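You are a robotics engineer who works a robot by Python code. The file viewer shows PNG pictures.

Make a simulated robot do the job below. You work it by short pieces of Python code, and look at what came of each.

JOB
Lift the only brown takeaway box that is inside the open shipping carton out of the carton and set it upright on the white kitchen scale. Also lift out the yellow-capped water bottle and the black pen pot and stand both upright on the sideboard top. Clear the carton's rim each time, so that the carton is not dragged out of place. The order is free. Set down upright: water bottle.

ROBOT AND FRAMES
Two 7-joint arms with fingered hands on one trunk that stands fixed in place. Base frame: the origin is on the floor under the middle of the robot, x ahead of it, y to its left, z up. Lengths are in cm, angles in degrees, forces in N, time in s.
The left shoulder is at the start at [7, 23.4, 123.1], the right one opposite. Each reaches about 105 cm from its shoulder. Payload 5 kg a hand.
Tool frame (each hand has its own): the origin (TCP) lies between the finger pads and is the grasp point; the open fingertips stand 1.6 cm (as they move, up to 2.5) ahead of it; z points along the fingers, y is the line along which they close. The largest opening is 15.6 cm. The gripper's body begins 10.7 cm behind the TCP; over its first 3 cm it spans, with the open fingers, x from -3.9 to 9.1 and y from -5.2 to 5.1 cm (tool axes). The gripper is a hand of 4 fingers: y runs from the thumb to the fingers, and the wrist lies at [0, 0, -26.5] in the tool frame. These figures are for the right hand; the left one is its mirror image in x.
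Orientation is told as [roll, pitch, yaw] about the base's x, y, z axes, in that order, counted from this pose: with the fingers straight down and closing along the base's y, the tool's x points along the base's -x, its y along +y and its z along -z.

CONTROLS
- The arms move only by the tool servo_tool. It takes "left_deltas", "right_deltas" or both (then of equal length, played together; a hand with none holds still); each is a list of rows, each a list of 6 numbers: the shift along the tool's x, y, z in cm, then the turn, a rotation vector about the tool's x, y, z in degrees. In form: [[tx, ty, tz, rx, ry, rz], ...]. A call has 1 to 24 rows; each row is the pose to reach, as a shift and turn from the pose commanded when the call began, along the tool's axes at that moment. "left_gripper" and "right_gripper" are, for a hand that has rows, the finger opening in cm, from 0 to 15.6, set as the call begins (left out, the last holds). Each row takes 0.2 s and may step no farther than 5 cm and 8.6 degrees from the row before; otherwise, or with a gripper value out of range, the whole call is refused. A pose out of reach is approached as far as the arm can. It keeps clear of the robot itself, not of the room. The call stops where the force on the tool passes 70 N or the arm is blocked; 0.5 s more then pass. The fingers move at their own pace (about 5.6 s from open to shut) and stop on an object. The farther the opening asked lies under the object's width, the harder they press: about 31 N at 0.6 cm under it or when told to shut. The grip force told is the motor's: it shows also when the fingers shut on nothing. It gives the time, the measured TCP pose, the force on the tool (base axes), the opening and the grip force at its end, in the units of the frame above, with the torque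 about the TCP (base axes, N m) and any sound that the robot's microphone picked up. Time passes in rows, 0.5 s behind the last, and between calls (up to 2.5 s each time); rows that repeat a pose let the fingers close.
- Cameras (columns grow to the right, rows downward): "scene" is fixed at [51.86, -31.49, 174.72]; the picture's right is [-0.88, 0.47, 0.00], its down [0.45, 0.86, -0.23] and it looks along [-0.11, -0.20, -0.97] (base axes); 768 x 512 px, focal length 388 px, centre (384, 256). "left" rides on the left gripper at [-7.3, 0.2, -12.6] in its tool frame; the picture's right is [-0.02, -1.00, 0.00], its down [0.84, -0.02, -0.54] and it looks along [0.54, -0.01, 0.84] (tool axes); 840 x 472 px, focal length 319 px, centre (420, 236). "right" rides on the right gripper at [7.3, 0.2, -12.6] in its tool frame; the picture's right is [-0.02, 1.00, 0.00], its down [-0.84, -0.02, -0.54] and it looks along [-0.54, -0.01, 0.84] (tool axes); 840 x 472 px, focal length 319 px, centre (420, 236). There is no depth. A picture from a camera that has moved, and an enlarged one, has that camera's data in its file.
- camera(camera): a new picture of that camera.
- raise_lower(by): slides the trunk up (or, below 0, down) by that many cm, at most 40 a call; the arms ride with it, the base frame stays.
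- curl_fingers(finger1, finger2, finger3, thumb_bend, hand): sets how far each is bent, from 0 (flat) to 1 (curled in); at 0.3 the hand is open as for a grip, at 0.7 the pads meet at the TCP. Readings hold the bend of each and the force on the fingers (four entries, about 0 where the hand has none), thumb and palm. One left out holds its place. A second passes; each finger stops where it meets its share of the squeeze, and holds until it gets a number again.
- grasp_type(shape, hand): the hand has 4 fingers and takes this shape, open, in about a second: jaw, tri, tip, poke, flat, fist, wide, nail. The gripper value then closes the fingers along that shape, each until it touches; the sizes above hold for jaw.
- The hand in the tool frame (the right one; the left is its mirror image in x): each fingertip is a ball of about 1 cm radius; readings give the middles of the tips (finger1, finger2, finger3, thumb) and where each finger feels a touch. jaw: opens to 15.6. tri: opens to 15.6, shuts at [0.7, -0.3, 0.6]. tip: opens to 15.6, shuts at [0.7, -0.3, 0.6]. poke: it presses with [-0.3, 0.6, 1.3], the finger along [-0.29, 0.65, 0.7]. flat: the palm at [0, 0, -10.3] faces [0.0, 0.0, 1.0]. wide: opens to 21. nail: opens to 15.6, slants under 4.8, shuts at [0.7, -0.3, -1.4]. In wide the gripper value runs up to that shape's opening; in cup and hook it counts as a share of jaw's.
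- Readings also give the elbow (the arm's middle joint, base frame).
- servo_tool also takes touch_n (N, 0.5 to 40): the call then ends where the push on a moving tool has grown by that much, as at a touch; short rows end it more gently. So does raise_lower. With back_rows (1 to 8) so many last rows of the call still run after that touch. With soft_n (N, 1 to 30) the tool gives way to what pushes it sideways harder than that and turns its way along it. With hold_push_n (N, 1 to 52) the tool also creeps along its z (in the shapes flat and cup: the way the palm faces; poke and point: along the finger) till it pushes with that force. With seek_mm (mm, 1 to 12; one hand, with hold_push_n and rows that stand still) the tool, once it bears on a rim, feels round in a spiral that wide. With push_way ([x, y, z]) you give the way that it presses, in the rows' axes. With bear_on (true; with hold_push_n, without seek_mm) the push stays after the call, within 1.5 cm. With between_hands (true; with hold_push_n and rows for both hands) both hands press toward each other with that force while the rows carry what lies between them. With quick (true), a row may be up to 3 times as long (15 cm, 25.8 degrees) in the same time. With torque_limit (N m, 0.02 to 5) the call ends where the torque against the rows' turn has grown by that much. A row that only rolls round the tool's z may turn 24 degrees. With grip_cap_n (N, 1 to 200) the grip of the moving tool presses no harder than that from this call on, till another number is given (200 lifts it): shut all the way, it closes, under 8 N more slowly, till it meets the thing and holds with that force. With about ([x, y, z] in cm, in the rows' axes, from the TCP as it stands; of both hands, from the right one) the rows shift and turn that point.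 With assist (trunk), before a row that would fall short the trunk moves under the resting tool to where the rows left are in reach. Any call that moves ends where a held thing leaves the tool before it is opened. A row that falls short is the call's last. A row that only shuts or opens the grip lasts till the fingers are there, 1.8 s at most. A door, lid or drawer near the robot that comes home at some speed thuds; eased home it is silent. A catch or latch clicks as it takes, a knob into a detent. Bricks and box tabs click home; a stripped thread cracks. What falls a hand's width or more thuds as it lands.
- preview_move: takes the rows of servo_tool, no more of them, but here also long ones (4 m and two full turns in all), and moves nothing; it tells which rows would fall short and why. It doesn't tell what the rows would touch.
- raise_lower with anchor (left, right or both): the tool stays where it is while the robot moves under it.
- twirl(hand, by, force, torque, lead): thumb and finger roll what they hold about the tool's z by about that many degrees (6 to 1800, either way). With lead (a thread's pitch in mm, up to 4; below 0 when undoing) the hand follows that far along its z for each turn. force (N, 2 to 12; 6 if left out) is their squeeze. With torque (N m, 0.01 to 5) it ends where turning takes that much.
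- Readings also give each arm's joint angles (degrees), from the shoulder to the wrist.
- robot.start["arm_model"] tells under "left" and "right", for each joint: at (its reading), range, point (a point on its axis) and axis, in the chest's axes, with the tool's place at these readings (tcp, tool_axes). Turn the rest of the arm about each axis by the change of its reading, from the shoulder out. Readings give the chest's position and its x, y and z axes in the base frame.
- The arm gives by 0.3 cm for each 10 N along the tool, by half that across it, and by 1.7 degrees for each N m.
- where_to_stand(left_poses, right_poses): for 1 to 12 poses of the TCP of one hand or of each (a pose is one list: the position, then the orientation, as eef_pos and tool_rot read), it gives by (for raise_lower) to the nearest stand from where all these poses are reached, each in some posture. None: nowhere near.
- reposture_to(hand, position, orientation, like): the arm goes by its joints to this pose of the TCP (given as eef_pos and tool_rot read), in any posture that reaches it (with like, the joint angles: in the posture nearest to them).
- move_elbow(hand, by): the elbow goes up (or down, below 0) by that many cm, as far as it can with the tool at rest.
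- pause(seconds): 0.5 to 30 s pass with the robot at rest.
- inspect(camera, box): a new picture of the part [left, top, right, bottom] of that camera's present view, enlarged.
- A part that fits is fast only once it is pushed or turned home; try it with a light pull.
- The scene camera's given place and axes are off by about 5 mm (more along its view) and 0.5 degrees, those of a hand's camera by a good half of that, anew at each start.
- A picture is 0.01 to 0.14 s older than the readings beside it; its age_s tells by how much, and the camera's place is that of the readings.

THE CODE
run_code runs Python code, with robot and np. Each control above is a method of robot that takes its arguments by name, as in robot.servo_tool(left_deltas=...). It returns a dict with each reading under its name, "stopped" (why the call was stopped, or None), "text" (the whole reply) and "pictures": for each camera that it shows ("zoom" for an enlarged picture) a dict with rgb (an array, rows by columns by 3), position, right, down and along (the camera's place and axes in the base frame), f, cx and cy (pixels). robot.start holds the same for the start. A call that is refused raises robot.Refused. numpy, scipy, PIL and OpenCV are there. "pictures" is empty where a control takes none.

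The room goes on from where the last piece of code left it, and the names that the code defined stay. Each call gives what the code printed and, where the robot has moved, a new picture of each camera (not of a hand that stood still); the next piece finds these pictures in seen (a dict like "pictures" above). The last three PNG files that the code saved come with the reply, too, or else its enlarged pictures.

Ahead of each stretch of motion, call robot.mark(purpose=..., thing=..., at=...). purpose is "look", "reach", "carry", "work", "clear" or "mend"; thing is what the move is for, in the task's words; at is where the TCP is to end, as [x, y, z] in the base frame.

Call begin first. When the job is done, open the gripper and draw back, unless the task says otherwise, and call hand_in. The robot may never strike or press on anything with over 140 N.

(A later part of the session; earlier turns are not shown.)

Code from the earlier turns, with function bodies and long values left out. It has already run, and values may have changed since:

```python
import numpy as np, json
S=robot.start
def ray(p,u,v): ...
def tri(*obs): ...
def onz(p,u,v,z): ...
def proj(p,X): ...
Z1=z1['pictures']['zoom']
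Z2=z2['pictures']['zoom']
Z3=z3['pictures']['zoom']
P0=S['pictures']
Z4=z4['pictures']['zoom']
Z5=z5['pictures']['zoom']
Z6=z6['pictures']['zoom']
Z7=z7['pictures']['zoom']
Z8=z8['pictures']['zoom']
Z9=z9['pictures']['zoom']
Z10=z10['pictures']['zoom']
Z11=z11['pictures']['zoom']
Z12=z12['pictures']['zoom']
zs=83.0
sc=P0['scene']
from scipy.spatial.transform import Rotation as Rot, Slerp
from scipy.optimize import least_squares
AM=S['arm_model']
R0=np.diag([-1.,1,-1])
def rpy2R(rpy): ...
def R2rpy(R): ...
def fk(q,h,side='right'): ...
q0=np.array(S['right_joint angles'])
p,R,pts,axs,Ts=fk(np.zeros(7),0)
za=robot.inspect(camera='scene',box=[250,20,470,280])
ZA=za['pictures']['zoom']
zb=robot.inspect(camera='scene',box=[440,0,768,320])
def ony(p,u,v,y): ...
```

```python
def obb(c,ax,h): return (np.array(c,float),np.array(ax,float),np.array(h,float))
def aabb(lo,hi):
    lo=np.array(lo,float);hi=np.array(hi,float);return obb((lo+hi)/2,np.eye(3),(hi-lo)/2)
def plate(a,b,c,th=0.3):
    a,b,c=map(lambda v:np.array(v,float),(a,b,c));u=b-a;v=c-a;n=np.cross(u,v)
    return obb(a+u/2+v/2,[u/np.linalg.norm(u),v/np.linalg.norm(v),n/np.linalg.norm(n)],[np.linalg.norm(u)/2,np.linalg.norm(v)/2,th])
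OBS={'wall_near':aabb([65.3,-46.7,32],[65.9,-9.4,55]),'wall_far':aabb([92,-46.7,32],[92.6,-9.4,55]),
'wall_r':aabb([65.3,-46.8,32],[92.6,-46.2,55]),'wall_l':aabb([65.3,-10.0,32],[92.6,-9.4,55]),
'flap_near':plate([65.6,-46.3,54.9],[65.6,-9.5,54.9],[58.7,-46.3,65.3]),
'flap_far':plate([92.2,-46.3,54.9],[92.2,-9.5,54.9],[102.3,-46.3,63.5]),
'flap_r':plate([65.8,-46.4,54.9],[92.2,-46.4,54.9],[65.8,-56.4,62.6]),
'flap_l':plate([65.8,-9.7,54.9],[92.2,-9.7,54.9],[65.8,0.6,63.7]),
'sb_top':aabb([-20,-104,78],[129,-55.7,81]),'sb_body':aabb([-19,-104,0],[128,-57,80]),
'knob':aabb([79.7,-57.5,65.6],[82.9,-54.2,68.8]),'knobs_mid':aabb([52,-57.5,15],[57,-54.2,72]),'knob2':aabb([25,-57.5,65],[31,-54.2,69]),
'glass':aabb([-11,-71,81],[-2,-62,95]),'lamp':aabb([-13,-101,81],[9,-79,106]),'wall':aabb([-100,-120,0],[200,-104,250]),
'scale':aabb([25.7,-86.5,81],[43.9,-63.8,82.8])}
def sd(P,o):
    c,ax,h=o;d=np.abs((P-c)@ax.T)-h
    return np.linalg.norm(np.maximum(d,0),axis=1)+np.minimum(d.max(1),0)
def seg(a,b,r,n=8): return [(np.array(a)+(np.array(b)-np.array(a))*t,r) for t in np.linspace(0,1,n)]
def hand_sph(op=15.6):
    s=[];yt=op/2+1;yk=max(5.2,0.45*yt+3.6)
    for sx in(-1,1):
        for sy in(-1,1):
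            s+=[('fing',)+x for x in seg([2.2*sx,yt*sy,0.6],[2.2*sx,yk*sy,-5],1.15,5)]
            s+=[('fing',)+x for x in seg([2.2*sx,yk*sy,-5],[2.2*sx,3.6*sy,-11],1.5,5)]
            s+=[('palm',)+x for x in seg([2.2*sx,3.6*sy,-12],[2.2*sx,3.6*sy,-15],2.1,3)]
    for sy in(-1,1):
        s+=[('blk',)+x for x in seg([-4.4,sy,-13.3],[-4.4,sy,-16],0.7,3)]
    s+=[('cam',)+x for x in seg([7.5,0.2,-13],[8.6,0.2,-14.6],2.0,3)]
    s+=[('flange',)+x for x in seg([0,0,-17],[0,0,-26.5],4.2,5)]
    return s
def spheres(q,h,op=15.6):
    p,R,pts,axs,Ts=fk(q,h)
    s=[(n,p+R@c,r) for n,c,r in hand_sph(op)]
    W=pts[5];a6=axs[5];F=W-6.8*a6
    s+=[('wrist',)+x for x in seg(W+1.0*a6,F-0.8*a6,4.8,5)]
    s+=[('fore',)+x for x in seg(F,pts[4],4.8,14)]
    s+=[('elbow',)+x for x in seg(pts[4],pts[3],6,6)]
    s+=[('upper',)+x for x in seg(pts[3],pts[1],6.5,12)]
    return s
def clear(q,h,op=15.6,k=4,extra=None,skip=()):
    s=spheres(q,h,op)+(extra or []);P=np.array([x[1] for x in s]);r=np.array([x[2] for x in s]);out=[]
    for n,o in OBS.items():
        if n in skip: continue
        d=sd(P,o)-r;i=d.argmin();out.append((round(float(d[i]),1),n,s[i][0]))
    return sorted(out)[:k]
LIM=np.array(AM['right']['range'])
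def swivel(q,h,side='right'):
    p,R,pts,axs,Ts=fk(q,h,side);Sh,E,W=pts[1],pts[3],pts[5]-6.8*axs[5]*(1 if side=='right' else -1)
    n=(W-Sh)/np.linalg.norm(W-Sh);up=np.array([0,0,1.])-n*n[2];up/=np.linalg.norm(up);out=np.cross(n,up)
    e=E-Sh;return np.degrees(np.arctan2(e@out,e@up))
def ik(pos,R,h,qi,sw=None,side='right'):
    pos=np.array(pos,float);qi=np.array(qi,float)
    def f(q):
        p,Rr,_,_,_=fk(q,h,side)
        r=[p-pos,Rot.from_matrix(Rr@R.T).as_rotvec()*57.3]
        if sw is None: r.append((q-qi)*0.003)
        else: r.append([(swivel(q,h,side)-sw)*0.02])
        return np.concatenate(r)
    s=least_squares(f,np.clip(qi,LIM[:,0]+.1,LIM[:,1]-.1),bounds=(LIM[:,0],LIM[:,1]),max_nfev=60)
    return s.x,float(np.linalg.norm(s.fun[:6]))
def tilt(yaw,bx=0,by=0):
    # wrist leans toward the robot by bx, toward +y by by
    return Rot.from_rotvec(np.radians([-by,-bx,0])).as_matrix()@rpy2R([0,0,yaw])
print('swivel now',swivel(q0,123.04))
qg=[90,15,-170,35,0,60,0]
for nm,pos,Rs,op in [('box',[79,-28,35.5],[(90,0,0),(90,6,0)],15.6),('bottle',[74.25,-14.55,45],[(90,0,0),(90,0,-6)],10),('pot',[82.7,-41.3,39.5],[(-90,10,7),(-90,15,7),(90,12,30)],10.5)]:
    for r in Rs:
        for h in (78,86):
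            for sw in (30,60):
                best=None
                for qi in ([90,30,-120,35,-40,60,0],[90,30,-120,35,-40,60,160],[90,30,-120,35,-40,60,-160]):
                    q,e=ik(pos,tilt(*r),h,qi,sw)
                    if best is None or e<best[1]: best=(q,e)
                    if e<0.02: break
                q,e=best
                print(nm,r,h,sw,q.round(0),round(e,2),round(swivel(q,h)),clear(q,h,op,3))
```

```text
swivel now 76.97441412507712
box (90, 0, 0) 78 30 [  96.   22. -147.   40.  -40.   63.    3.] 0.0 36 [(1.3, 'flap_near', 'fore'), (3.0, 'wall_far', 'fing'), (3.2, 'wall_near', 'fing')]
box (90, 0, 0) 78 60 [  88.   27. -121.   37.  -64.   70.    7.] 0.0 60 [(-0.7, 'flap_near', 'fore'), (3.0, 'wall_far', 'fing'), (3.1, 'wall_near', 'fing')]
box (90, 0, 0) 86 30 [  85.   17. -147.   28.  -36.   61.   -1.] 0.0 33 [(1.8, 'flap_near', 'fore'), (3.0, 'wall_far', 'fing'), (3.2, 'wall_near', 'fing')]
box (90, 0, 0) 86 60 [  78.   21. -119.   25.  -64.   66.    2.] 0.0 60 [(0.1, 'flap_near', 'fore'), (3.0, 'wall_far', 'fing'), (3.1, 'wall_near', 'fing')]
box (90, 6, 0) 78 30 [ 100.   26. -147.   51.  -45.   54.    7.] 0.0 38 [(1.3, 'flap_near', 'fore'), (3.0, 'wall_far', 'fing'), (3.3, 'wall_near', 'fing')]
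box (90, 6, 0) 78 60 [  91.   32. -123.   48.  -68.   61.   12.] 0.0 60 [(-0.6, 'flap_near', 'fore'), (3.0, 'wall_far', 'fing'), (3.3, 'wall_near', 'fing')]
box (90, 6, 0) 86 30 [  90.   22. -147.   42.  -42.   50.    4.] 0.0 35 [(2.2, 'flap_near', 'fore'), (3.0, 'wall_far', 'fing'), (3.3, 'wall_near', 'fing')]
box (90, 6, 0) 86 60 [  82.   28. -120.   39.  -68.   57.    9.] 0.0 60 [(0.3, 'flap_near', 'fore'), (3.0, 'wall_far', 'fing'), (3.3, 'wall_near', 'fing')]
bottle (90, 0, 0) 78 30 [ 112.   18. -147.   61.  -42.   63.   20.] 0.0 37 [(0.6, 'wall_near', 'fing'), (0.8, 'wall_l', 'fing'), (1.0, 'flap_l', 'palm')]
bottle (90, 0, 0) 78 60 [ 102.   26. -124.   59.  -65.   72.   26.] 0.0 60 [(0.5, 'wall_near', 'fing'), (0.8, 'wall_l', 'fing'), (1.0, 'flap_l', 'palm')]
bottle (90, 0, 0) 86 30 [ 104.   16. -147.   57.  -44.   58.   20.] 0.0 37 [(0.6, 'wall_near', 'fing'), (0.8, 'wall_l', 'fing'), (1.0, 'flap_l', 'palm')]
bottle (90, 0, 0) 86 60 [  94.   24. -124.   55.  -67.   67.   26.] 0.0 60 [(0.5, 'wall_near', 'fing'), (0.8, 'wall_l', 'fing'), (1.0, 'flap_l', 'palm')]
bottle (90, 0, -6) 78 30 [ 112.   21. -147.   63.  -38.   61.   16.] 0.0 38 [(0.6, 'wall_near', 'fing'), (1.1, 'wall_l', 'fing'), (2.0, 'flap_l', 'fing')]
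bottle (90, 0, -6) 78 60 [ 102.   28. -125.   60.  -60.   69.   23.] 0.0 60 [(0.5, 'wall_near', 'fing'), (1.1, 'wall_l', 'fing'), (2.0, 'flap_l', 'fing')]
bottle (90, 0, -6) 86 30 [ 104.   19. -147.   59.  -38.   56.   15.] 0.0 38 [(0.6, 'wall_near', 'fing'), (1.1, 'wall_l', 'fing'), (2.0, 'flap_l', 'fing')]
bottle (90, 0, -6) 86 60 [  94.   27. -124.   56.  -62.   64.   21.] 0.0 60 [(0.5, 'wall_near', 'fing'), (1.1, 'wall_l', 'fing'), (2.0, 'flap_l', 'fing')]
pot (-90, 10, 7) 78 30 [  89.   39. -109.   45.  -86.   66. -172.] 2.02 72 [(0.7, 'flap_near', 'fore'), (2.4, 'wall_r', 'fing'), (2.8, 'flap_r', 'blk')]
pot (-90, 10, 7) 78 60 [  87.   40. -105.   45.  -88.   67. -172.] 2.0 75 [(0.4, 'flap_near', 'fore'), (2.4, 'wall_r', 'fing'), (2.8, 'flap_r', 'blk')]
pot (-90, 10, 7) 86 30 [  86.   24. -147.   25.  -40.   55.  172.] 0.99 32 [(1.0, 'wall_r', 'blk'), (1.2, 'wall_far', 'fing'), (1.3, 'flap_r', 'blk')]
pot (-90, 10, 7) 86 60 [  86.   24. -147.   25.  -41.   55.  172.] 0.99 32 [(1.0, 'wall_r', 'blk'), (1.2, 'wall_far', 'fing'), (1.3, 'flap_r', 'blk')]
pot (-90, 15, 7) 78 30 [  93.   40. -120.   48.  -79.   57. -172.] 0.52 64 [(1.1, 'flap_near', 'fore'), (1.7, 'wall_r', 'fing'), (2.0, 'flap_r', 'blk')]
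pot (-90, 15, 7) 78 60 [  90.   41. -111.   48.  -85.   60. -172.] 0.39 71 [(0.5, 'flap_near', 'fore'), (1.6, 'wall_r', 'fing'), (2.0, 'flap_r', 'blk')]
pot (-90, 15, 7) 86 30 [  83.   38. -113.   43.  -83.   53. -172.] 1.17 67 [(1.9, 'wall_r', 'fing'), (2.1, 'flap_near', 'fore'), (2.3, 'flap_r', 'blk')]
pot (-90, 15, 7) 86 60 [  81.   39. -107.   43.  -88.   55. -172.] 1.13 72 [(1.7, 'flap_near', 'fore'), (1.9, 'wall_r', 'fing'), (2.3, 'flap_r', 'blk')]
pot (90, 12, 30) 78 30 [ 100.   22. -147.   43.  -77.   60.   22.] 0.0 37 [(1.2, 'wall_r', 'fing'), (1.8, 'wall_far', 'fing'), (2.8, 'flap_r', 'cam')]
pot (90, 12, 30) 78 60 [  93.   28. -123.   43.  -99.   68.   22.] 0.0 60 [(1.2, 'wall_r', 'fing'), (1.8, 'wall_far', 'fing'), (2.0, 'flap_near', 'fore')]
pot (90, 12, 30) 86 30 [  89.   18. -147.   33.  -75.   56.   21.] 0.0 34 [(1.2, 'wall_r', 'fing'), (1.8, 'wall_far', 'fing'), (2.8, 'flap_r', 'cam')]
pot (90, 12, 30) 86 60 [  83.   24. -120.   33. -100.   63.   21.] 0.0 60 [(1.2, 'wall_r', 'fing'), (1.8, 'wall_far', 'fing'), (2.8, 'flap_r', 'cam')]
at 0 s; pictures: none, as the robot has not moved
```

```python
def linedist(p,u,v,a,b):
    o,d=ray(p,u,v);a=np.array(a);e=np.array(b)-a;n=np.cross(d,e);return abs((o-a)@n)/np.linalg.norm(n)
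print('forearm half width',[round(linedist(ZA,*p,[18.8,-61.2,133.9],[47.5,-63.1,133.5]),2) for p in [(400,146),(300,27),(570,76),(375,8)]])
def hand_sph(op=15.6):
    s=[];yt=op/2+1;yk=7.26-(8.8-yt)*0.41;yd=8.5-(8.8-yt)*0.77;zt=1.5-0.9*((yt-4.9)/3.9)**2
    for sx in(-1,1):
        for sy in(-1,1):
            s+=[('fing',)+x for x in seg([2.2*sx,yt*sy,zt],[2.2*sx,yd*sy,zt-2.6],1.1,3)]
            s+=[('fing',)+x for x in seg([2.2*sx,yd*sy,zt-2.6],[2.2*sx,yk*sy,zt-6.3],1.25,4)]
            s+=[('fing',)+x for x in seg([2.2*sx,yk*sy,zt-6.3],[2.2*sx,4.1*sy,-10.5],1.4,5)]
            s+=[('palm',)+x for x in seg([2.2*sx,3.6*sy,-12],[2.2*sx,3.6*sy,-15],2.05,3)]
    for sy in(-1,1):
        s+=[('blk',)+x for x in seg([-4.4,sy,-13.3],[-4.4,sy,-16.5],0.7,3)]
    s+=[('cam',)+x for x in seg([7.5,0.2,-13.2],[8.6,0.2,-14.6],2.0,3)]
    s+=[('flange',)+x for x in seg([0,0,-17],[0,0,-26.5],4.0,5)]
    return s
def smooth(n):
    t=np.arange(1,n+1)/n
    a=0.25
    v=1/(1-a)
    return np.where(t<a,v*t*t/(2*a),np.where(t>1-a,1-v*(1-t)**2/(2*a),v*(t-a/2)))
def line(p0,Ra,p1,Rb,n=None,step=3.2,ang=5.5):
    p0=np.array(p0,float);p1=np.array(p1,float);rv=Rot.from_matrix(Rb@Ra.T).as_rotvec()
    if n is None: n=max(2,int(np.ceil(max(np.linalg.norm(p1-p0)/step,np.degrees(np.linalg.norm(rv))/ang))))
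    return [(p0+(p1-p0)*s,Rot.from_rotvec(rv*s).as_matrix()@Ra) for s in smooth(n)]
def rows(p0,Ra,poses):
    return [np.round(np.concatenate([Ra.T@(p-p0),Rot.from_matrix(Ra.T@R).as_rotvec(degrees=True)]),3).tolist() for p,R in poses]
qi=[90,30,-120,35,-40,60,0]
for nm,tip,Rs,op in [('box',[79,-28,35.4],[(90,0,0),(90,4,0),(90,4,10)],15.6),('bottle',[74.25,-14.55,44.5],[(90,0,-5)],8.5),('pot',[82.7,-41.3,39.2],[(90,8,27),(90,12,27)],10)]:
    for r in Rs:
        for h in (82,86,90):
            for sw in (40,60):
                R=tilt(*r);q,e=ik(np.array(tip)-1.3*R[:,2],R,h,qi,sw)
                print(nm,r,h,sw,q.round(0),round(e,2),clear(q,h,op,3))
pR=np.array(S['right_eef_pos']);RR=rpy2R(S['right_tool_rot']);pL=np.array(S['left_eef_pos']);RL=rpy2R(S['left_tool_rot'])
r=robot.preview_move(right_deltas=rows(pR,RR,line(pR,RR,[78,-28,107],tilt(90,4,0),17)),left_deltas=rows(pL,RL,line(pL,RL,[48,20,108],RL,17)))
print(r)
```

```text
forearm half width [np.float64(3.25), np.float64(4.85), np.float64(3.15), np.float64(4.39)]
box (90, 0, 0) 82 40 [  91.   22. -142.   36.  -44.   63.    3.] 0.0 [(2.3, 'flap_near', 'fore'), (3.1, 'wall_far', 'fing'), (3.2, 'wall_near', 'fing')]
box (90, 0, 0) 82 60 [  85.   25. -121.   34.  -64.   68.    5.] 0.0 [(0.7, 'flap_near', 'fore'), (3.1, 'wall_far', 'fing'), (3.2, 'wall_near', 'fing')]
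box (90, 0, 0) 86 40 [  85.   19. -140.   30.  -44.   63.    1.] 0.0 [(2.5, 'flap_near', 'fore'), (3.1, 'wall_far', 'fing'), (3.2, 'wall_near', 'fing')]
box (90, 0, 0) 86 60 [  80.   22. -119.   28.  -64.   67.    3.] 0.0 [(1.1, 'flap_near', 'fore'), (3.1, 'wall_far', 'fing'), (3.2, 'wall_near', 'fing')]
box (90, 0, 0) 90 40 [  77.   16. -138.   19.  -43.   63.   -3.] 0.0 [(2.1, 'flap_near', 'fore'), (3.1, 'wall_far', 'fing'), (3.2, 'wall_near', 'fing')]
box (90, 0, 0) 90 60 [  74.   17. -118.   17.  -63.   66.   -2.] 0.0 [(1.2, 'flap_near', 'fore'), (3.1, 'wall_far', 'fing'), (3.2, 'wall_near', 'fing')]
box (90, 4, 0) 82 40 [  95.   25. -143.   45.  -46.   56.    6.] 0.0 [(2.5, 'flap_near', 'fore'), (3.1, 'wall_near', 'fing'), (3.2, 'wall_far', 'fing')]
box (90, 4, 0) 82 60 [  87.   29. -122.   43.  -67.   63.    9.] 0.0 [(0.9, 'flap_near', 'fore'), (3.1, 'wall_near', 'fing'), (3.2, 'wall_far', 'fing')]
box (90, 4, 0) 86 40 [  89.   23. -142.   40.  -46.   55.    4.] 0.0 [(2.8, 'flap_near', 'fore'), (3.1, 'wall_near', 'fing'), (3.2, 'wall_far', 'fing')]
box (90, 4, 0) 86 60 [  82.   27. -120.   38.  -67.   61.    7.] 0.0 [(1.3, 'flap_near', 'fore'), (3.1, 'wall_near', 'fing'), (3.2, 'wall_far', 'fing')]
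box (90, 4, 0) 90 40 [  83.   21. -140.   33.  -45.   54.    2.] 0.0 [(2.9, 'flap_near', 'fore'), (3.1, 'wall_near', 'fing'), (3.2, 'wall_far', 'fing')]
box (90, 4, 0) 90 60 [  77.   23. -119.   31.  -66.   59.    4.] 0.0 [(1.6, 'flap_near', 'fore'), (3.1, 'wall_near', 'fing'), (3.2, 'wall_far', 'fing')]
box (90, 4, 10) 82 40 [  95.   20. -143.   44.  -58.   60.   15.] 0.0 [(3.1, 'wall_near', 'fing'), (3.2, 'wall_far', 'fing'), (3.5, 'flap_near', 'fore')]
box (90, 4, 10) 82 60 [  88.   25. -122.   42.  -77.   66.   18.] 0.0 [(1.8, 'flap_near', 'fore'), (3.1, 'wall_near', 'fing'), (3.2, 'wall_far', 'fing')]
box (90, 4, 10) 86 40 [  89.   18. -142.   38.  -57.   58.   14.] 0.0 [(3.1, 'wall_near', 'fing'), (3.2, 'wall_far', 'fing'), (3.8, 'flap_near', 'fore')]
box (90, 4, 10) 86 60 [  83.   22. -121.   37.  -78.   64.   16.] 0.0 [(2.3, 'flap_near', 'fore'), (3.1, 'wall_near', 'fing'), (3.2, 'wall_far', 'fing')]
box (90, 4, 10) 90 40 [  83.   16. -141.   31.  -57.   57.   12.] 0.0 [(3.1, 'wall_near', 'fing'), (3.2, 'wall_far', 'fing'), (3.8, 'flap_near', 'fore')]
box (90, 4, 10) 90 60 [  78.   19. -120.   30.  -77.   62.   13.] 0.0 [(2.6, 'flap_near', 'fore'), (3.1, 'wall_near', 'fing'), (3.2, 'wall_far', 'fing')]
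bottle (90, 0, -5) 82 40 [ 108.   21. -145.   61.  -41.   60.   17.] 0.0 [(1.1, 'wall_near', 'fing'), (1.2, 'wall_l', 'fing'), (2.0, 'flap_l', 'fing')]
bottle (90, 0, -5) 82 60 [  99.   28. -124.   59.  -61.   67.   23.] 0.0 [(1.1, 'wall_near', 'fing'), (1.2, 'wall_l', 'fing'), (2.0, 'flap_l', 'fing')]
bottle (90, 0, -5) 86 40 [ 104.   20. -145.   59.  -42.   57.   17.] 0.0 [(1.1, 'wall_near', 'fing'), (1.2, 'wall_l', 'fing'), (2.0, 'flap_l', 'fing')]
bottle (90, 0, -5) 86 60 [  95.   26. -124.   57.  -62.   65.   22.] 0.0 [(1.1, 'wall_near', 'fing'), (1.2, 'wall_l', 'fing'), (2.0, 'flap_l', 'fing')]
bottle (90, 0, -5) 90 40 [  99.   19. -144.   56.  -42.   55.   16.] 0.0 [(1.1, 'wall_near', 'fing'), (1.2, 'wall_l', 'fing'), (2.0, 'flap_l', 'fing')]
bottle (90, 0, -5) 90 60 [  91.   25. -123.   54.  -63.   63.   21.] 0.0 [(1.1, 'wall_near', 'fing'), (1.2, 'wall_l', 'fing'), (2.0, 'flap_l', 'fing')]
pot (90, 8, 27) 82 40 [  93.   20. -142.   34.  -74.   63.   15.] 0.0 [(1.6, 'wall_r', 'fing'), (2.0, 'wall_far', 'fing'), (2.7, 'flap_r', 'cam')]
pot (90, 8, 27) 82 60 [  88.   25. -121.   34.  -94.   68.   16.] 0.0 [(1.6, 'wall_r', 'fing'), (2.0, 'wall_far', 'fing'), (2.7, 'flap_r', 'cam')]
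pot (90, 8, 27) 86 40 [  87.   18. -141.   28.  -74.   61.   14.] 0.0 [(1.6, 'wall_r', 'fing'), (2.0, 'wall_far', 'fing'), (2.7, 'flap_r', 'cam')]
pot (90, 8, 27) 86 60 [  83.   22. -120.   28.  -94.   66.   15.] 0.0 [(1.6, 'wall_r', 'fing'), (2.0, 'wall_far', 'fing'), (2.7, 'flap_r', 'cam')]
pot (90, 8, 27) 90 40 [  80.   15. -139.   18.  -73.   60.   11.] 0.0 [(1.6, 'wall_r', 'fing'), (2.0, 'wall_far', 'fing'), (2.7, 'flap_r', 'cam')]
pot (90, 8, 27) 90 60 [  77.   17. -118.   18.  -93.   63.   11.] 0.0 [(1.6, 'wall_r', 'fing'), (2.0, 'wall_far', 'fing'), (2.7, 'flap_r', 'cam')]
pot (90, 12, 27) 82 40 [  96.   23. -143.   42.  -78.   58.   21.] 0.0 [(1.5, 'wall_r', 'fing'), (2.2, 'wall_far', 'fing'), (2.7, 'flap_r', 'cam')]
pot (90, 12, 27) 82 60 [  90.   28. -122.   42.  -97.   65.   22.] 0.0 [(1.5, 'wall_r', 'fing'), (2.2, 'wall_far', 'fing'), (2.7, 'flap_r', 'cam')]
pot (90, 12, 27) 86 40 [  91.   21. -142.   37.  -78.   56.   21.] 0.0 [(1.5, 'wall_r', 'fing'), (2.2, 'wall_far', 'fing'), (2.7, 'flap_r', 'cam')]
pot (90, 12, 27) 86 60 [  85.   26. -121.   37.  -97.   62.   21.] 0.0 [(1.5, 'wall_r', 'fing'), (2.2, 'wall_far', 'fing'), (2.7, 'flap_r', 'cam')]
pot (90, 12, 27) 90 40 [  85.   19. -140.   30.  -78.   55.   19.] 0.0 [(1.5, 'wall_r', 'fing'), (2.2, 'wall_far', 'fing'), (2.7, 'flap_r', 'cam')]
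pot (90, 12, 27) 90 60 [  80.   23. -119.   30.  -97.   59.   19.] 0.0 [(1.5, 'wall_r', 'fing'), (2.2, 'wall_far', 'fing'), (2.7, 'flap_r', 'cam')]
{'stopped': None, 'text': 'every row is in reach\nleft fingertips at the last pose, as now bent (base frame): [[50.2, 28.9, 107.3], [45.8, 28.9, 107.3], [45.8, 11.3, 107.3], [50.2, 11.3, 107.3]]\nright fingertips at the last pose, as now bent (base frame): [[69.4, -30.2, 105.9], [69.4, -25.8, 105.9], [86.7, -25.8, 107.1], [86.7, -30.2, 107.1]]', 'every row is in reach': '', 'left fingertips at the last pose, as now bent (base frame)': [[50.2, 28.9, 107.3], [45.8, 28.9, 107.3], [45.8, 11.3, 107.3], [50.2, 11.3, 107.3]], 'right fingertips at the last pose, as now bent (base frame)': [[69.4, -30.2, 105.9], [69.4, -25.8, 105.9], [86.7, -25.8, 107.1], [86.7, -30.2, 107.1]], 'pictures': {}}
at 0 s; pictures: scene
```

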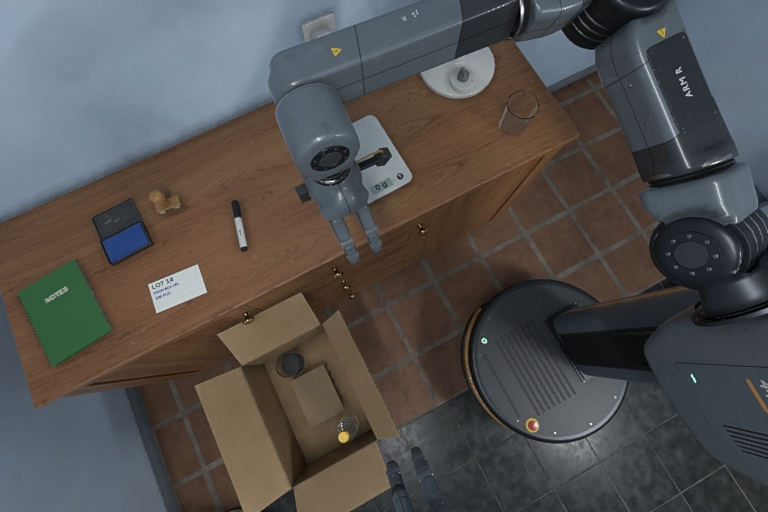

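```python
for nm,pos,R,op in [('box',[34.7,-77.5,86.5],Rot.from_euler('z',-90,degrees=True).as_matrix()@tilt(90,3,0),12),('box hi',[50,-55,93],tilt(45,0,0),12),('box up',[78,-28,75],tilt(90,3,0),12),
   ('pot',[60,-68,89],Rot.from_euler('z',-30,degrees=True).as_matrix()@tilt(90,11,27),7),('bottle',[51,-65,94.5],tilt(45,0,0),5),('bottle hi',[54,-54,100],tilt(55,0,0),5)]:
    for h in (87,):
        for sw in (40,60,80):
            q,e=ik(pos,R,h,[110,50,-120,60,-60,85,0],sw)
            print(nm,h,sw,q.round(0),round(e,2),round(swivel(q,h)),fk(q,h)[2][3].round(0),clear(q,h,op,3))
```

```text
box 87 40 [ 170.   77. -145.   43. -102.  115.   45.] 8.0 108 [ 11. -57.  96.] [(1.6, 'scale', 'fing'), (3.4, 'sb_top', 'fing'), (4.4, 'sb_body', 'fing')]
box 87 60 [ 170.   77. -145.   43. -102.  115.   45.] 8.0 108 [ 11. -57.  96.] [(1.6, 'scale', 'fing'), (3.4, 'sb_top', 'fing'), (4.4, 'sb_body', 'fing')]
box 87 80 [ 170.   77. -145.   43. -102.  115.   45.] 8.0 108 [ 11. -57.  96.] [(1.5, 'scale', 'fing'), (3.3, 'sb_top', 'fing'), (4.3, 'sb_body', 'fing')]
box hi 87 40 [ 169.   69. -147.   74.  -74.  115.   40.] 0.57 92 [ 12. -55. 101.] [(9.5, 'sb_top', 'fing'), (10.3, 'glass', 'upper'), (10.5, 'sb_body', 'fing')]
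box hi 87 60 [ 169.   69. -147.   74.  -74.  115.   40.] 0.57 92 [ 12. -55. 101.] [(9.5, 'sb_top', 'fing'), (10.3, 'glass', 'upper'), (10.5, 'sb_body', 'fing')]
box hi 87 80 [ 169.   69. -147.   74.  -74.  115.   40.] 0.57 92 [ 12. -55. 101.] [(9.5, 'sb_top', 'fing'), (10.2, 'glass', 'upper'), (10.5, 'sb_body', 'fing')]
box up 87 40 [ 125.   26. -147.   51.  -42.   81.    6.] 0.0 42 [ 35. -37. 103.] [(13.4, 'flap_near', 'fing'), (17.9, 'flap_far', 'fing'), (18.0, 'wall_near', 'fing')]
box up 87 60 [ 118.   31. -127.   49.  -59.   87.   10.] 0.0 60 [ 36. -39. 100.] [(13.4, 'flap_near', 'fing'), (17.9, 'flap_far', 'fing'), (18.0, 'wall_near', 'fing')]
box up 87 80 [ 108.   34. -104.   48.  -77.   94.   12.] 0.0 80 [ 37. -41.  96.] [(13.4, 'flap_near', 'fing'), (14.6, 'sb_top', 'upper'), (16.2, 'sb_body', 'upper')]
pot 87 40 [ 150.   55. -147.   58.  -93.  101.   14.] 0.03 71 [ 20. -51. 104.] [(3.8, 'sb_top', 'fing'), (4.8, 'sb_body', 'fing'), (11.0, 'scale', 'fing')]
pot 87 60 [ 150.   55. -147.   58.  -93.  101.   14.] 0.01 71 [ 20. -51. 104.] [(3.8, 'sb_top', 'fing'), (4.8, 'sb_body', 'fing'), (11.0, 'scale', 'fing')]
pot 87 80 [ 144.   59. -135.   58. -101.  104.   14.] 0.0 80 [ 21. -52. 102.] [(3.8, 'sb_top', 'fing'), (4.8, 'sb_body', 'fing'), (11.0, 'scale', 'fing')]
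bottle 87 40 [ 163.   64. -147.   54.  -77.  115.   23.] 0.2 89 [ 15. -54. 102.] [(9.7, 'scale', 'fing'), (11.0, 'sb_top', 'fing'), (12.0, 'sb_body', 'fing')]
bottle 87 60 [ 163.   64. -147.   54.  -77.  115.   23.] 0.19 89 [ 15. -54. 102.] [(9.6, 'scale', 'fing'), (10.9, 'sb_top', 'fing'), (11.9, 'sb_body', 'fing')]
bottle 87 80 [ 163.   64. -147.   54.  -77.  115.   23.] 0.19 89 [ 15. -54. 102.] [(9.6, 'scale', 'fing'), (10.9, 'sb_top', 'fing'), (11.9, 'sb_body', 'fing')]
bottle hi 87 40 [ 162.   54. -147.   58.  -65.  115.   25.] 0.45 79 [ 16. -51. 107.] [(16.3, 'sb_top', 'fing'), (17.3, 'sb_body', 'fing'), (17.9, 'glass', 'upper')]
bottle hi 87 60 [ 162.   54. -147.   58.  -65.  115.   25.] 0.45 79 [ 16. -51. 107.] [(16.3, 'sb_top', 'fing'), (17.3, 'sb_body', 'fing'), (17.9, 'glass', 'upper')]
bottle hi 87 80 [ 162.   55. -147.   58.  -65.  115.   25.] 0.45 79 [ 16. -51. 107.] [(16.3, 'sb_top', 'fing'), (17.3, 'sb_body', 'fing'), (17.9, 'glass', 'upper')]
at 0 s; pictures: none, as the robot has not moved
```

```python
for nm,pos,R in [('box',[79,-28,36.5+37],tilt(90,0,0)),('box',[79,-28,36.5+37],tilt(90,2,5)),('pot',[82.4,-40.7,40.4+38],tilt(90,8,27)),('pot',[82.4,-40.7,40.4+38],tilt(90,11,26)),('bottle',[74.3,-14.6,46+33],tilt(90,0,-5))]:
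    r=robot.preview_move(right_deltas=rows(pR,RR,line(pR,RR,pos,R,18)),left_deltas=rows(pL,RL,line(pL,RL,[48,20,108],RL,18)))
    print(nm,r['text'].split('\nleft fingertips')[0])
```

```text
box every row is in reach
box every row is in reach
pot every row is in reach
pot every row is in reach
bottle every row is in reach
at 0 s; pictures: scene
```

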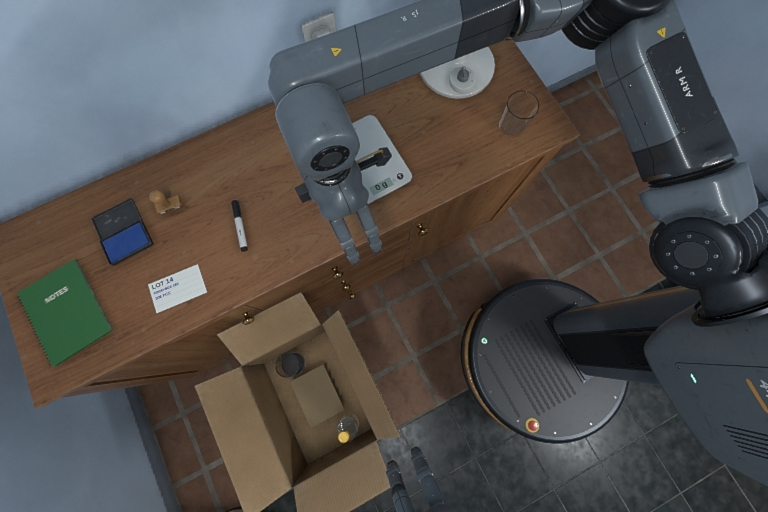

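```python
ST=dict(S)
def upd(r):
    global ST
    ST={**ST,**{k:v for k,v in r.items() if k!='pictures'}}
    q=ST['right_joint angles'];h=ST['chest position'][2]
    print('t',ST['clock'],'stopped',r['stopped'],'pos',ST['right_eef_pos'],'rot',ST['right_tool_rot'],'F',ST['right_force'],'T',ST['right_ft_torque'],'op',ST['right_opening'],'grip',ST['right_gripper_force'],ST['right_finger forces'])
    print('  q',q,'h',h,'sw',round(swivel(q,h)),'elbow',ST['right_elbow'],clear(q,h,ST['right_opening'],3))
    return r
def cur(): return np.array(ST['right_eef_pos']),rpy2R(ST['right_tool_rot'])
Rbox=tilt(90,2,4)
tgt=[79,-28,73.5]
path=line(pR,RR,tgt,Rbox,18)
q=q0.copy();worst=[]
for p,R in path:
    q,e=ik(p,R,123,q);worst.append(clear(q,123,15.6,1)[0])
print(min(worst),q.round(),swivel(q,123))
assert min(worst)[0]>4
robot.mark(purpose='reach',thing='brown takeaway box',at=[79,-28,36.5])
r=upd(robot.servo_tool(right_deltas=rows(pR,RR,path),left_deltas=rows(pL,RL,line(pL,RL,[48,20,106],RL,18))))
print(r['text'])
```

```text
(9.6, 'sb_top', 'fing') [-66. 147.  23.  74. -51.  45.  15.] 34.79895249944608
t 4.7 stopped None pos [78.88, -27.94, 73.61] rot [-1.8, 4.0, 89.8] F [0.6, 0.1, -0.5] T [0.03, -0.02, -0.02] op 15.61 grip 0.0 [0.1, 0.0, 0.0, 0.1, 0.1, 0.0]
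  q [58.9, 21.5, -45.6, 35.5, -135.7, 81.7, 5.9] h 123.19 sw 129 elbow [37.05, -34.02, 107.68] [(12.1, 'flap_near', 'fing'), (15.5, 'flap_far', 'fing'), (17.0, 'wall_near', 'fing')]
clock: 4.7
left_eef_pos: [47.91, 20.06, 105.87]
left_tool_rot: [0.0, 0.1, 0.0]
left_force: [1.2, -0.5, 0.7]
left_ft_torque: [0.01, 0.03, 0.01]
left_opening: 15.58
left_gripper_force: 0.0
left_shape: jaw
left_bend: [0.3, 0.3, 0.3, 0.3]
left_finger forces: [0.0, 0.0, 0.0, 0.0, 0.0, 0.0]
left_fingertips: [[-2.2, 8.84, 0.57], [2.18, 8.82, 0.62], [2.2, -8.75, 0.69], [-2.18, -8.82, 0.6]]
left_joint angles: [130.2, 63.5, -122.1, 116.2, -72.9, 87.0, -42.6]
left_elbow: [21.87, 53.58, 133.69]
right_eef_pos: [78.88, -27.94, 73.61]
right_tool_rot: [-1.8, 4.0, 89.8]
right_force: [0.6, 0.1, -0.5]
right_ft_torque: [0.03, -0.02, -0.02]
right_opening: 15.61
right_gripper_force: 0.0
right_shape: jaw
right_bend: [0.3, 0.3, 0.3, 0.3]
right_finger forces: [0.1, 0.0, 0.0, 0.1, 0.1, 0.0]
right_fingertips: [[2.16, 8.68, 0.56], [-2.21, 8.72, 0.69], [-2.21, -8.71, 0.59], [2.15, -8.69, 0.6]]
right_joint angles: [58.9, 21.5, -45.6, 35.5, -135.7, 81.7, 5.9]
right_elbow: [37.05, -34.02, 107.68]
left joints allow a turn about the tool's z of: [130.0, -220.0]
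right joints allow a turn about the tool's z of: [170.0, -180.0]
trunk travel left (down, up): [-61.7, 32.3]
chest position: [-0.0, 0.08, 123.19]
chest axes: [[1.0, 0.0, -0.0002], [0.0, 1.0, 0.0002], [0.0002, -0.0002, 1.0]]
at 5 s; pictures: scene, right, left
```

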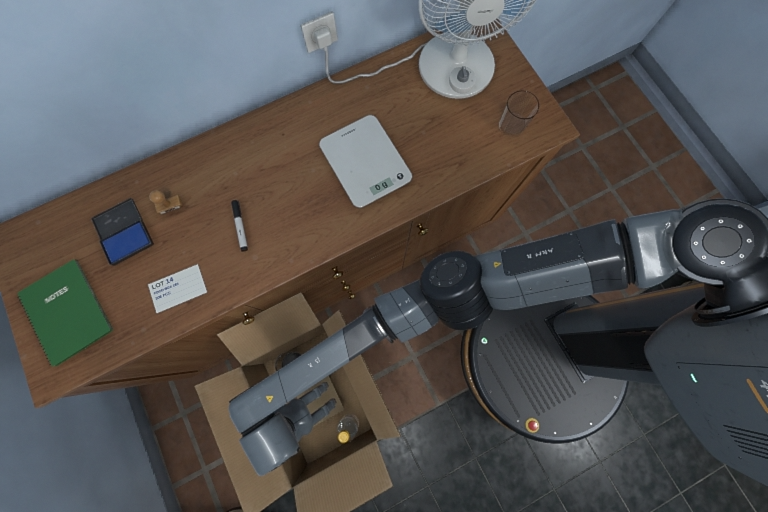

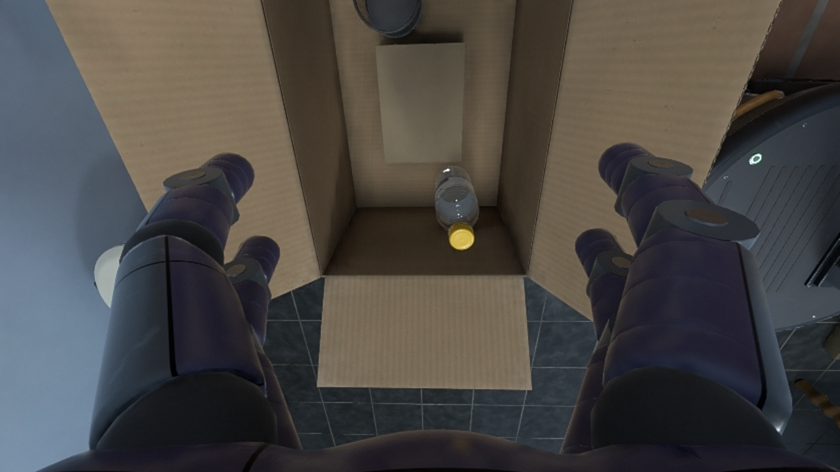

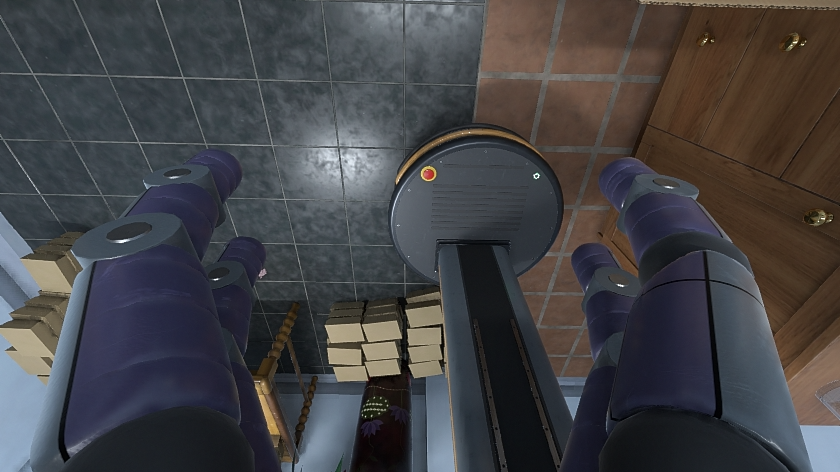

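```python
V1=seen['right'];SC1=seen['scene']
ZC=robot.inspect(camera='right',box=[270,0,590,180])['pictures']['zoom']
ZD=robot.inspect(camera='right',box=[305,150,545,285])['pictures']['zoom']
ZE=robot.inspect(camera='scene',box=[290,105,450,215])['pictures']['zoom']
```

```text
at 5 s; pictures: 031_zoom.png, 032_zoom.png, 033_zoom.png
```

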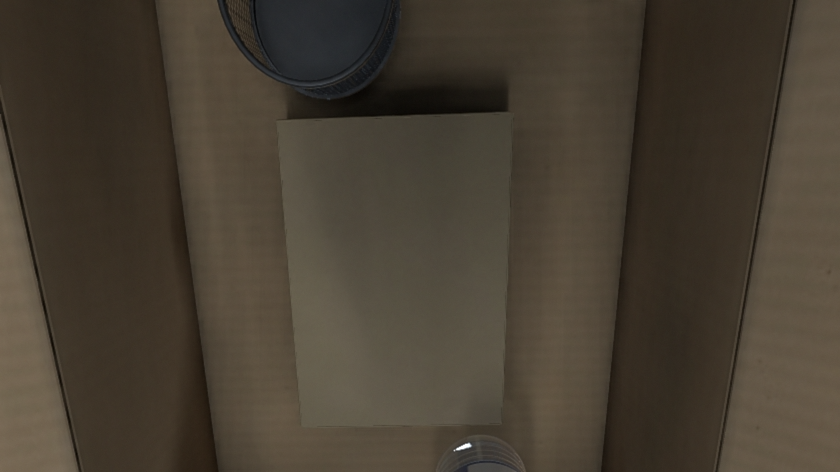

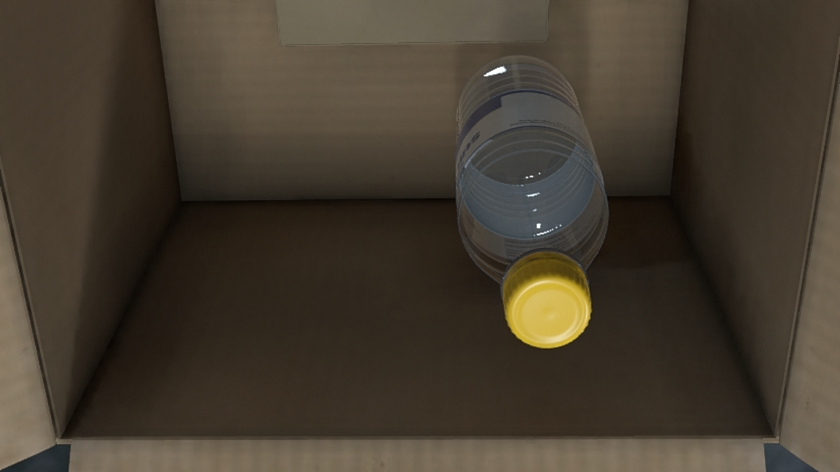

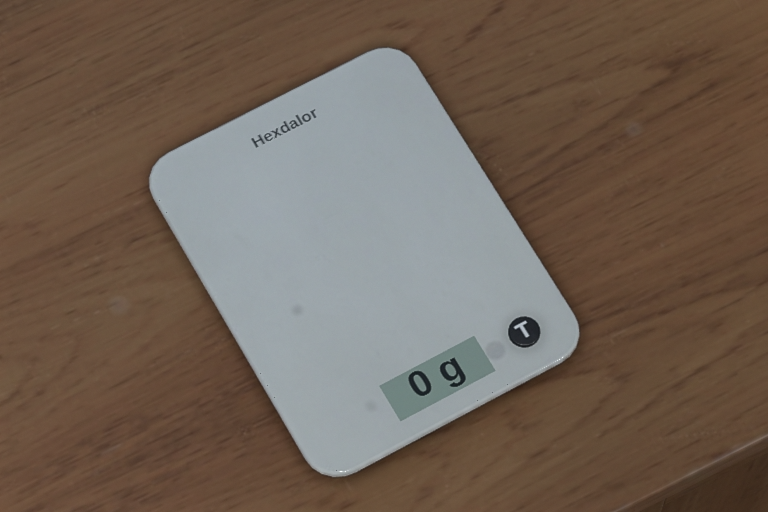

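```python
PT={
'box far-':[('s',Z3,288,205),('r',Z4,226,354),('r',ZC,277.5,120.5)],
'box near-':[('s',Z3,418,136),('r',Z4,250,119),('r',ZC,513,111.5)],
'box far+':[('s',Z11,48,239),('r',Z12,135,397),('r',ZD,280,45)],
'box near+':[('s',Z11,335,83),('r',Z12,192,127),('r',ZD,548,41)],
'cap':[('s',Z11,329,316),('r',Z12,504,321),('r',ZD,549,312)],
'floor far+':[('s',Z1,399,405),('r',Z4,686,410),('r',ZD,181,200)],
'floor near+':[('r',ZD,671,195)],
'rim far+':[('s',Z1,367,459),('r',ZD,58,439)],
'rim near+':[('s',Z11,618,342),('r',ZD,779,439)],
'rim far-':[('s',Z1,255,191),('r',Z2,191,332)],
'rim near-':[('s',Z1,433,98),('r',Z2,200,125),('l',Z6,575,56)],
'nf-':[('s',Z1,471,67),('r',Z2,226,91),('l',Z6,629,168)],
'nf+':[('s',Z1,605,345),('r',Z2,680,82),('l',Z6,155,156)],
'c1':[('s',Z7,195,346),('r',Z8,396,408)],'c2':[('s',Z7,375,272),('r',Z8,381,271)],'c3':[('s',Z7,409,373),('r',Z8,513,275)],'c4':[('s',Z7,226,449),('r',Z8,515,411)],
'spot':[('s',Z7,585,247),('r',Z8,440,83)],'spot2':[('s',ZE,120,304),('r',Z9,318,269)],
'scale spot':[('s',ZE,297,310),('r',Z9,358,60)],'scale spot2':[('s',ZE,371,406),('r',Z9,520,23)],
'T':[('s',Z5,494,316),('l',Z10,717,324)],'g':[('s',Z5,438,348),('l',Z10,787,239)],
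}
PT={k:v for k,v in PT.items() if len(v)>1}
def corr(p,e):
    C=np.array([p['right'],p['down'],p['along']]).T;C2=C@Rot.from_rotvec(np.radians(e[3:])).as_matrix()
    return {**p,'position':np.array(p['position'])+C@e[:3],'right':C2[:,0],'down':C2[:,1],'along':C2[:,2]}
def ba(PT,verbose=True):
    names=list(PT);X0=np.array([tri(*[o[1:] for o in PT[n]])[0] for n in names])
    sig=np.array([.5,.5,.8,.4,.4,.4]+[.25]*3+[.25]*3+[.25]*6)
    def f(x):
        E={'s':x[:6],'r':x[6:12],'l':x[12:18]};X=x[18:].reshape(-1,3);r=list(x[:18]/sig)
        for n,P in zip(names,X):
            for c,p,u,v in PT[n]:
                d=np.linalg.norm(P-np.array(p['position']))
                s=np.hypot(1.3,0 if c=='s' else p['f']*np.hypot(0.0012,0.06/d))
                r+=list((proj(corr(p,E[c]),P)-[u,v])/s)
        D=dict(zip(names,X))
        for grp,s in((['c1','c2','c3','c4','spot','spot2'],.05),(['box far-','box near-','box far+','box near+'],.1),(['scale spot','scale spot2','g'],.05)):
            z=np.array([D[g][2] for g in grp]);r+=list((z-z.mean())/s)
        return np.array(r)
    s=least_squares(f,np.r_[np.zeros(18),X0.ravel()]);cov=np.linalg.inv(s.jac.T@s.jac);sdv=np.sqrt(np.diag(cov))
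    if verbose:
        print('chi2',round(2*s.cost,1),'dof',len(s.fun)-len(s.x));print(s.x[:18].reshape(3,6).round(2))
        for n,P,e in zip(names,s.x[18:].reshape(-1,3),sdv[18:].reshape(-1,3)): print(n,P.round(2),e.round(2))
    return {'s':s.x[:6],'r':s.x[6:12],'l':s.x[12:18]},dict(zip(names,s.x[18:].reshape(-1,3)))
E,D=ba(PT)
q=np.array(ST['right_joint angles']);p,R=cur()
for sw in (110,90,70,60,50,40,36):
    q,e=ik([79,-28,36.5],Rbox,86.1,q,sw);print(sw,q.round(),'elbow z now',round(fk(q,123.2)[2][3][2],1),clear(q,86.1,15.6,2))
```

```text
chi2 18.6 dof 53
[[-0.06  0.27  0.85 -0.1  -0.44 -0.33]
 [-0.18  0.16 -0.19  0.04 -0.13  0.01]
 [ 0.09 -0.21  0.02  0.08 -0.04  0.02]]
box far- [ 86.25 -36.06  36.05] [0.19 0.13 0.47]
box near- [ 73.87 -36.11  36.02] [0.13 0.11 0.47]
box far+ [ 86.3  -19.72  36.07] [0.18 0.13 0.47]
box near+ [ 73.91 -19.71  36.06] [0.13 0.11 0.47]
cap [ 74.83 -14.49  52.2 ] [0.14 0.12 0.39]
floor far+ [93.24 -9.67 31.06] [0.29 0.27 0.7 ]
rim far+ [93.46 -9.27 52.68] [0.26 0.26 0.46]
rim near+ [66.35 -9.4  52.98] [0.11 0.12 0.34]
rim far- [ 93.23 -46.29  53.16] [0.38 0.19 0.7 ]
rim near- [ 66.49 -46.54  53.  ] [0.17 0.15 0.52]
nf- [ 59.13 -46.34  64.84] [0.13 0.13 0.42]
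nf+ [59.2  -9.61 64.95] [0.13 0.17 0.42]
c1 [ 96.79 -71.36  80.18] [0.35 0.26 0.36]
c2 [ 84.25 -70.5   80.18] [0.28 0.24 0.36]
c3 [ 84.74 -63.01  80.18] [0.28 0.21 0.36]
c4 [ 97.29 -63.87  80.18] [0.34 0.23 0.36]
spot [ 70.93 -65.54  80.18] [0.21 0.2  0.36]
spot2 [ 48.23 -80.02  80.18] [0.17 0.28 0.36]
scale spot [ 39.79 -74.3   81.91] [0.16 0.29 0.42]
scale spot2 [ 38.72 -67.35  81.91] [0.15 0.23 0.42]
T [ 29.36 -67.31  82.01] [0.2  0.28 0.43]
g [ 33.87 -67.01  81.91] [0.17 0.26 0.42]
110 [  65.   24.  -66.   33. -118.   77.    8.] elbow z now 110.4 [(-2.7, 'flap_near', 'fore'), (3.1, 'wall_far', 'fing')]
90 [ 72.  25. -88.  32. -99.  72.   9.] elbow z now 112.9 [(-0.9, 'flap_near', 'fore'), (3.1, 'wall_far', 'fing')]
70 [  78.   24. -109.   32.  -80.   67.    9.] elbow z now 115.3 [(0.8, 'flap_near', 'fore'), (3.1, 'wall_far', 'fing')]
60 [  81.   23. -120.   32.  -70.   64.    8.] elbow z now 116.5 [(1.6, 'flap_near', 'fore'), (3.1, 'wall_far', 'fing')]
50 [  84.   21. -131.   33.  -60.   62.    7.] elbow z now 117.7 [(2.4, 'flap_near', 'fore'), (3.1, 'wall_far', 'fing')]
40 [  87.   19. -141.   34.  -49.   59.    6.] elbow z now 118.9 [(3.0, 'flap_near', 'fore'), (3.1, 'wall_far', 'fing')]
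36 [  88.   19. -145.   35.  -45.   58.    5.] elbow z now 119.3 [(3.1, 'wall_far', 'fing'), (3.2, 'wall_near', 'fing')]
at 5 s; pictures: none, as the robot has not moved
```

```python
OBS.update({'wall_near':aabb([66.1,-46.7,30.5],[66.7,-9.2,53.2]),'wall_far':aabb([93.1,-46.7,30.5],[93.7,-9.2,53.2]),
'wall_r':aabb([66.1,-46.7,30.5],[93.7,-46.15,53.2]),'wall_l':aabb([66.1,-9.7,30.5],[93.7,-9.1,53.2]),
'flap_near':plate([66.4,-46.3,53],[66.4,-9.5,53],[59.1,-46.3,65.0]),
'flap_far':plate([93.4,-46.3,53],[93.4,-9.5,53],[103.7,-46.3,62]),
'flap_r':plate([66.6,-46.45,53],[93.3,-46.45,53],[66.6,-56.5,62]),
'flap_l':plate([66.6,-9.35,53],[93.3,-9.35,53],[66.6,0.6,63]),
'sb_top':aabb([-20,-104,77],[130,-55.7,80.3]),'knob':aabb([80.5,-57.5,64.5],[84,-54.2,68]),
'lamp':aabb([-22,-104,80],[14,-76,125]),'scale':aabb([26.5,-86.8,80],[44.6,-63.8,82])})
q=np.array([87,19,-141,34,-49,59,6.])
for rr in [(90,2,4),(90,4,4),(90,4,10),(90,6,10),(90,4,14)]:
    for h in (82,84.5,87):
        q,e=ik([80.1,-27.9,34.7],tilt(*rr),h,q,38);print(rr,h,q.round(),round(e,2),[c for c in clear(q,h,15.6,5) if c[1]=='flap_near'])
```

```text
(90, 2, 4) 82 [  89.   18. -143.   32.  -46.   61.    5.] 0.0 [(1.2, 'flap_near', 'fore')]
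(90, 2, 4) 84.5 [  84.   17. -142.   28.  -46.   61.    3.] 0.0 [(1.2, 'flap_near', 'fore')]
(90, 2, 4) 87 [  80.   15. -141.   21.  -45.   61.    1.] 0.0 [(1.0, 'flap_near', 'fore')]
(90, 4, 4) 82 [  90.   20. -144.   37.  -48.   58.    7.] 0.0 [(1.5, 'flap_near', 'fore')]
(90, 4, 4) 84.5 [  87.   18. -143.   33.  -47.   57.    6.] 0.0 [(1.6, 'flap_near', 'fore')]
(90, 4, 4) 87 [  83.   17. -142.   28.  -47.   57.    4.] 0.0 [(1.6, 'flap_near', 'fore')]
(90, 4, 10) 82 [  90.   17. -144.   36.  -54.   60.   12.] 0.0 [(1.9, 'flap_near', 'fore')]
(90, 4, 10) 84.5 [  87.   16. -143.   32.  -54.   59.   11.] 0.0 [(2.0, 'flap_near', 'fore')]
(90, 4, 10) 87 [  82.   14. -142.   27.  -53.   59.    9.] 0.0 [(1.9, 'flap_near', 'fore')]
(90, 6, 10) 82 [  92.   18. -144.   40.  -56.   57.   14.] 0.0 [(2.2, 'flap_near', 'fore')]
(90, 6, 10) 84.5 [  88.   17. -144.   36.  -56.   56.   13.] 0.0 [(2.3, 'flap_near', 'fore')]
(90, 6, 10) 87 [  85.   16. -143.   32.  -55.   55.   12.] 0.0 [(2.2, 'flap_near', 'fore')]
(90, 4, 14) 82 [  90.   15. -144.   35.  -58.   61.   15.] 0.0 [(2.0, 'flap_near', 'fore')]
(90, 4, 14) 84.5 [  86.   14. -143.   31.  -58.   61.   14.] 0.0 [(2.0, 'flap_near', 'fore')]
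(90, 4, 14) 87 [  82.   12. -142.   25.  -58.   60.   12.] 0.0 [(1.9, 'flap_near', 'fore')]
at 5 s; pictures: none, as the robot has not moved
```

```python
robot.mark(purpose='reach',thing='brown takeaway box',at=[80.1,-27.9,34.7])
r=upd(robot.move_elbow(hand='right',by=11.5))
q=ST['right_joint angles'];h=ST['chest position'][2]
c=clear(q,h-27,15.6,3);print(c)
if swivel(q,h)<60 and c[0][0]>1.5:
    r=upd(robot.raise_lower(by=-27))
    print(r['text'])
```

```text
t 7.8 stopped None pos [78.93, -27.91, 73.64] rot [-1.9, 4.0, 89.8] F [0.3, -0.1, 0.4] T [0.02, 0.05, 0.02] op 15.61 grip 0.0 [0.0, 0.1, 0.1, 0.1, 0.1, 0.0]
  q [86.5, 20.4, -137.2, 34.7, -53.5, 60.4, 7.5] h 123.09 sw 44 elbow [40.88, -33.63, 118.93] [(12.0, 'flap_near', 'fing'), (17.6, 'flap_far', 'fing'), (18.7, 'wall_near', 'fing')]
[(2.2, 'wall_near', 'fing'), (3.4, 'flap_near', 'fing'), (4.3, 'wall_far', 'fing')]
t 11.3 stopped None pos [78.92, -27.97, 46.74] rot [-1.9, 4.0, 89.8] F [-0.5, -0.6, 0.0] T [-0.01, -0.01, 0.02] op 15.61 grip 0.1 [0.1, 0.1, 0.1, 0.0, 0.0, 0.0]
  q [86.7, 19.9, -139.1, 34.3, -51.4, 60.0, 6.9] h 96.21 sw 42 elbow [40.46, -33.27, 91.77] [(2.3, 'wall_near', 'fing'), (3.5, 'flap_near', 'fing'), (4.2, 'wall_far', 'fing')]
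clock: 11.3
left_eef_pos: [47.93, 20.09, 78.93]
left_tool_rot: [0.0, 0.1, 0.1]
left_force: [-0.2, 0.6, 0.1]
left_ft_torque: [0.02, 0.0, -0.03]
left_opening: 15.58
left_gripper_force: 0.0
left_shape: jaw
left_bend: [0.3, 0.3, 0.3, 0.3]
left_finger forces: [0.0, 0.0, 0.1, 0.0, 0.0, 0.0]
left_fingertips: [[-2.2, 8.84, 0.57], [2.18, 8.82, 0.62], [2.2, -8.75, 0.69], [-2.18, -8.82, 0.6]]
left_joint angles: [130.0, 63.6, -121.8, 116.1, -72.9, 87.2, -42.7]
left_elbow: [22.02, 53.35, 106.44]
right_eef_pos: [78.92, -27.97, 46.74]
right_tool_rot: [-1.9, 4.0, 89.8]
right_force: [-0.5, -0.6, 0.0]
right_ft_torque: [-0.01, -0.01, 0.02]
right_opening: 15.61
right_gripper_force: 0.1
right_shape: jaw
right_bend: [0.3, 0.3, 0.3, 0.3]
right_finger forces: [0.1, 0.1, 0.1, 0.0, 0.0, 0.0]
right_fingertips: [[2.16, 8.68, 0.56], [-2.21, 8.72, 0.69], [-2.21, -8.71, 0.59], [2.15, -8.69, 0.6]]
right_joint angles: [86.7, 19.9, -139.1, 34.3, -51.4, 60.0, 6.9]
right_elbow: [40.46, -33.27, 91.77]
trunk travel left (down, up): [-34.7, 59.3]
chest position: [0.03, 0.01, 96.21]
chest axes: [[1.0, 0.0, -0.0001], [0.0, 1.0, -0.0001], [0.0001, 0.0001, 1.0]]
at 11 s; pictures: scene, right, left
```

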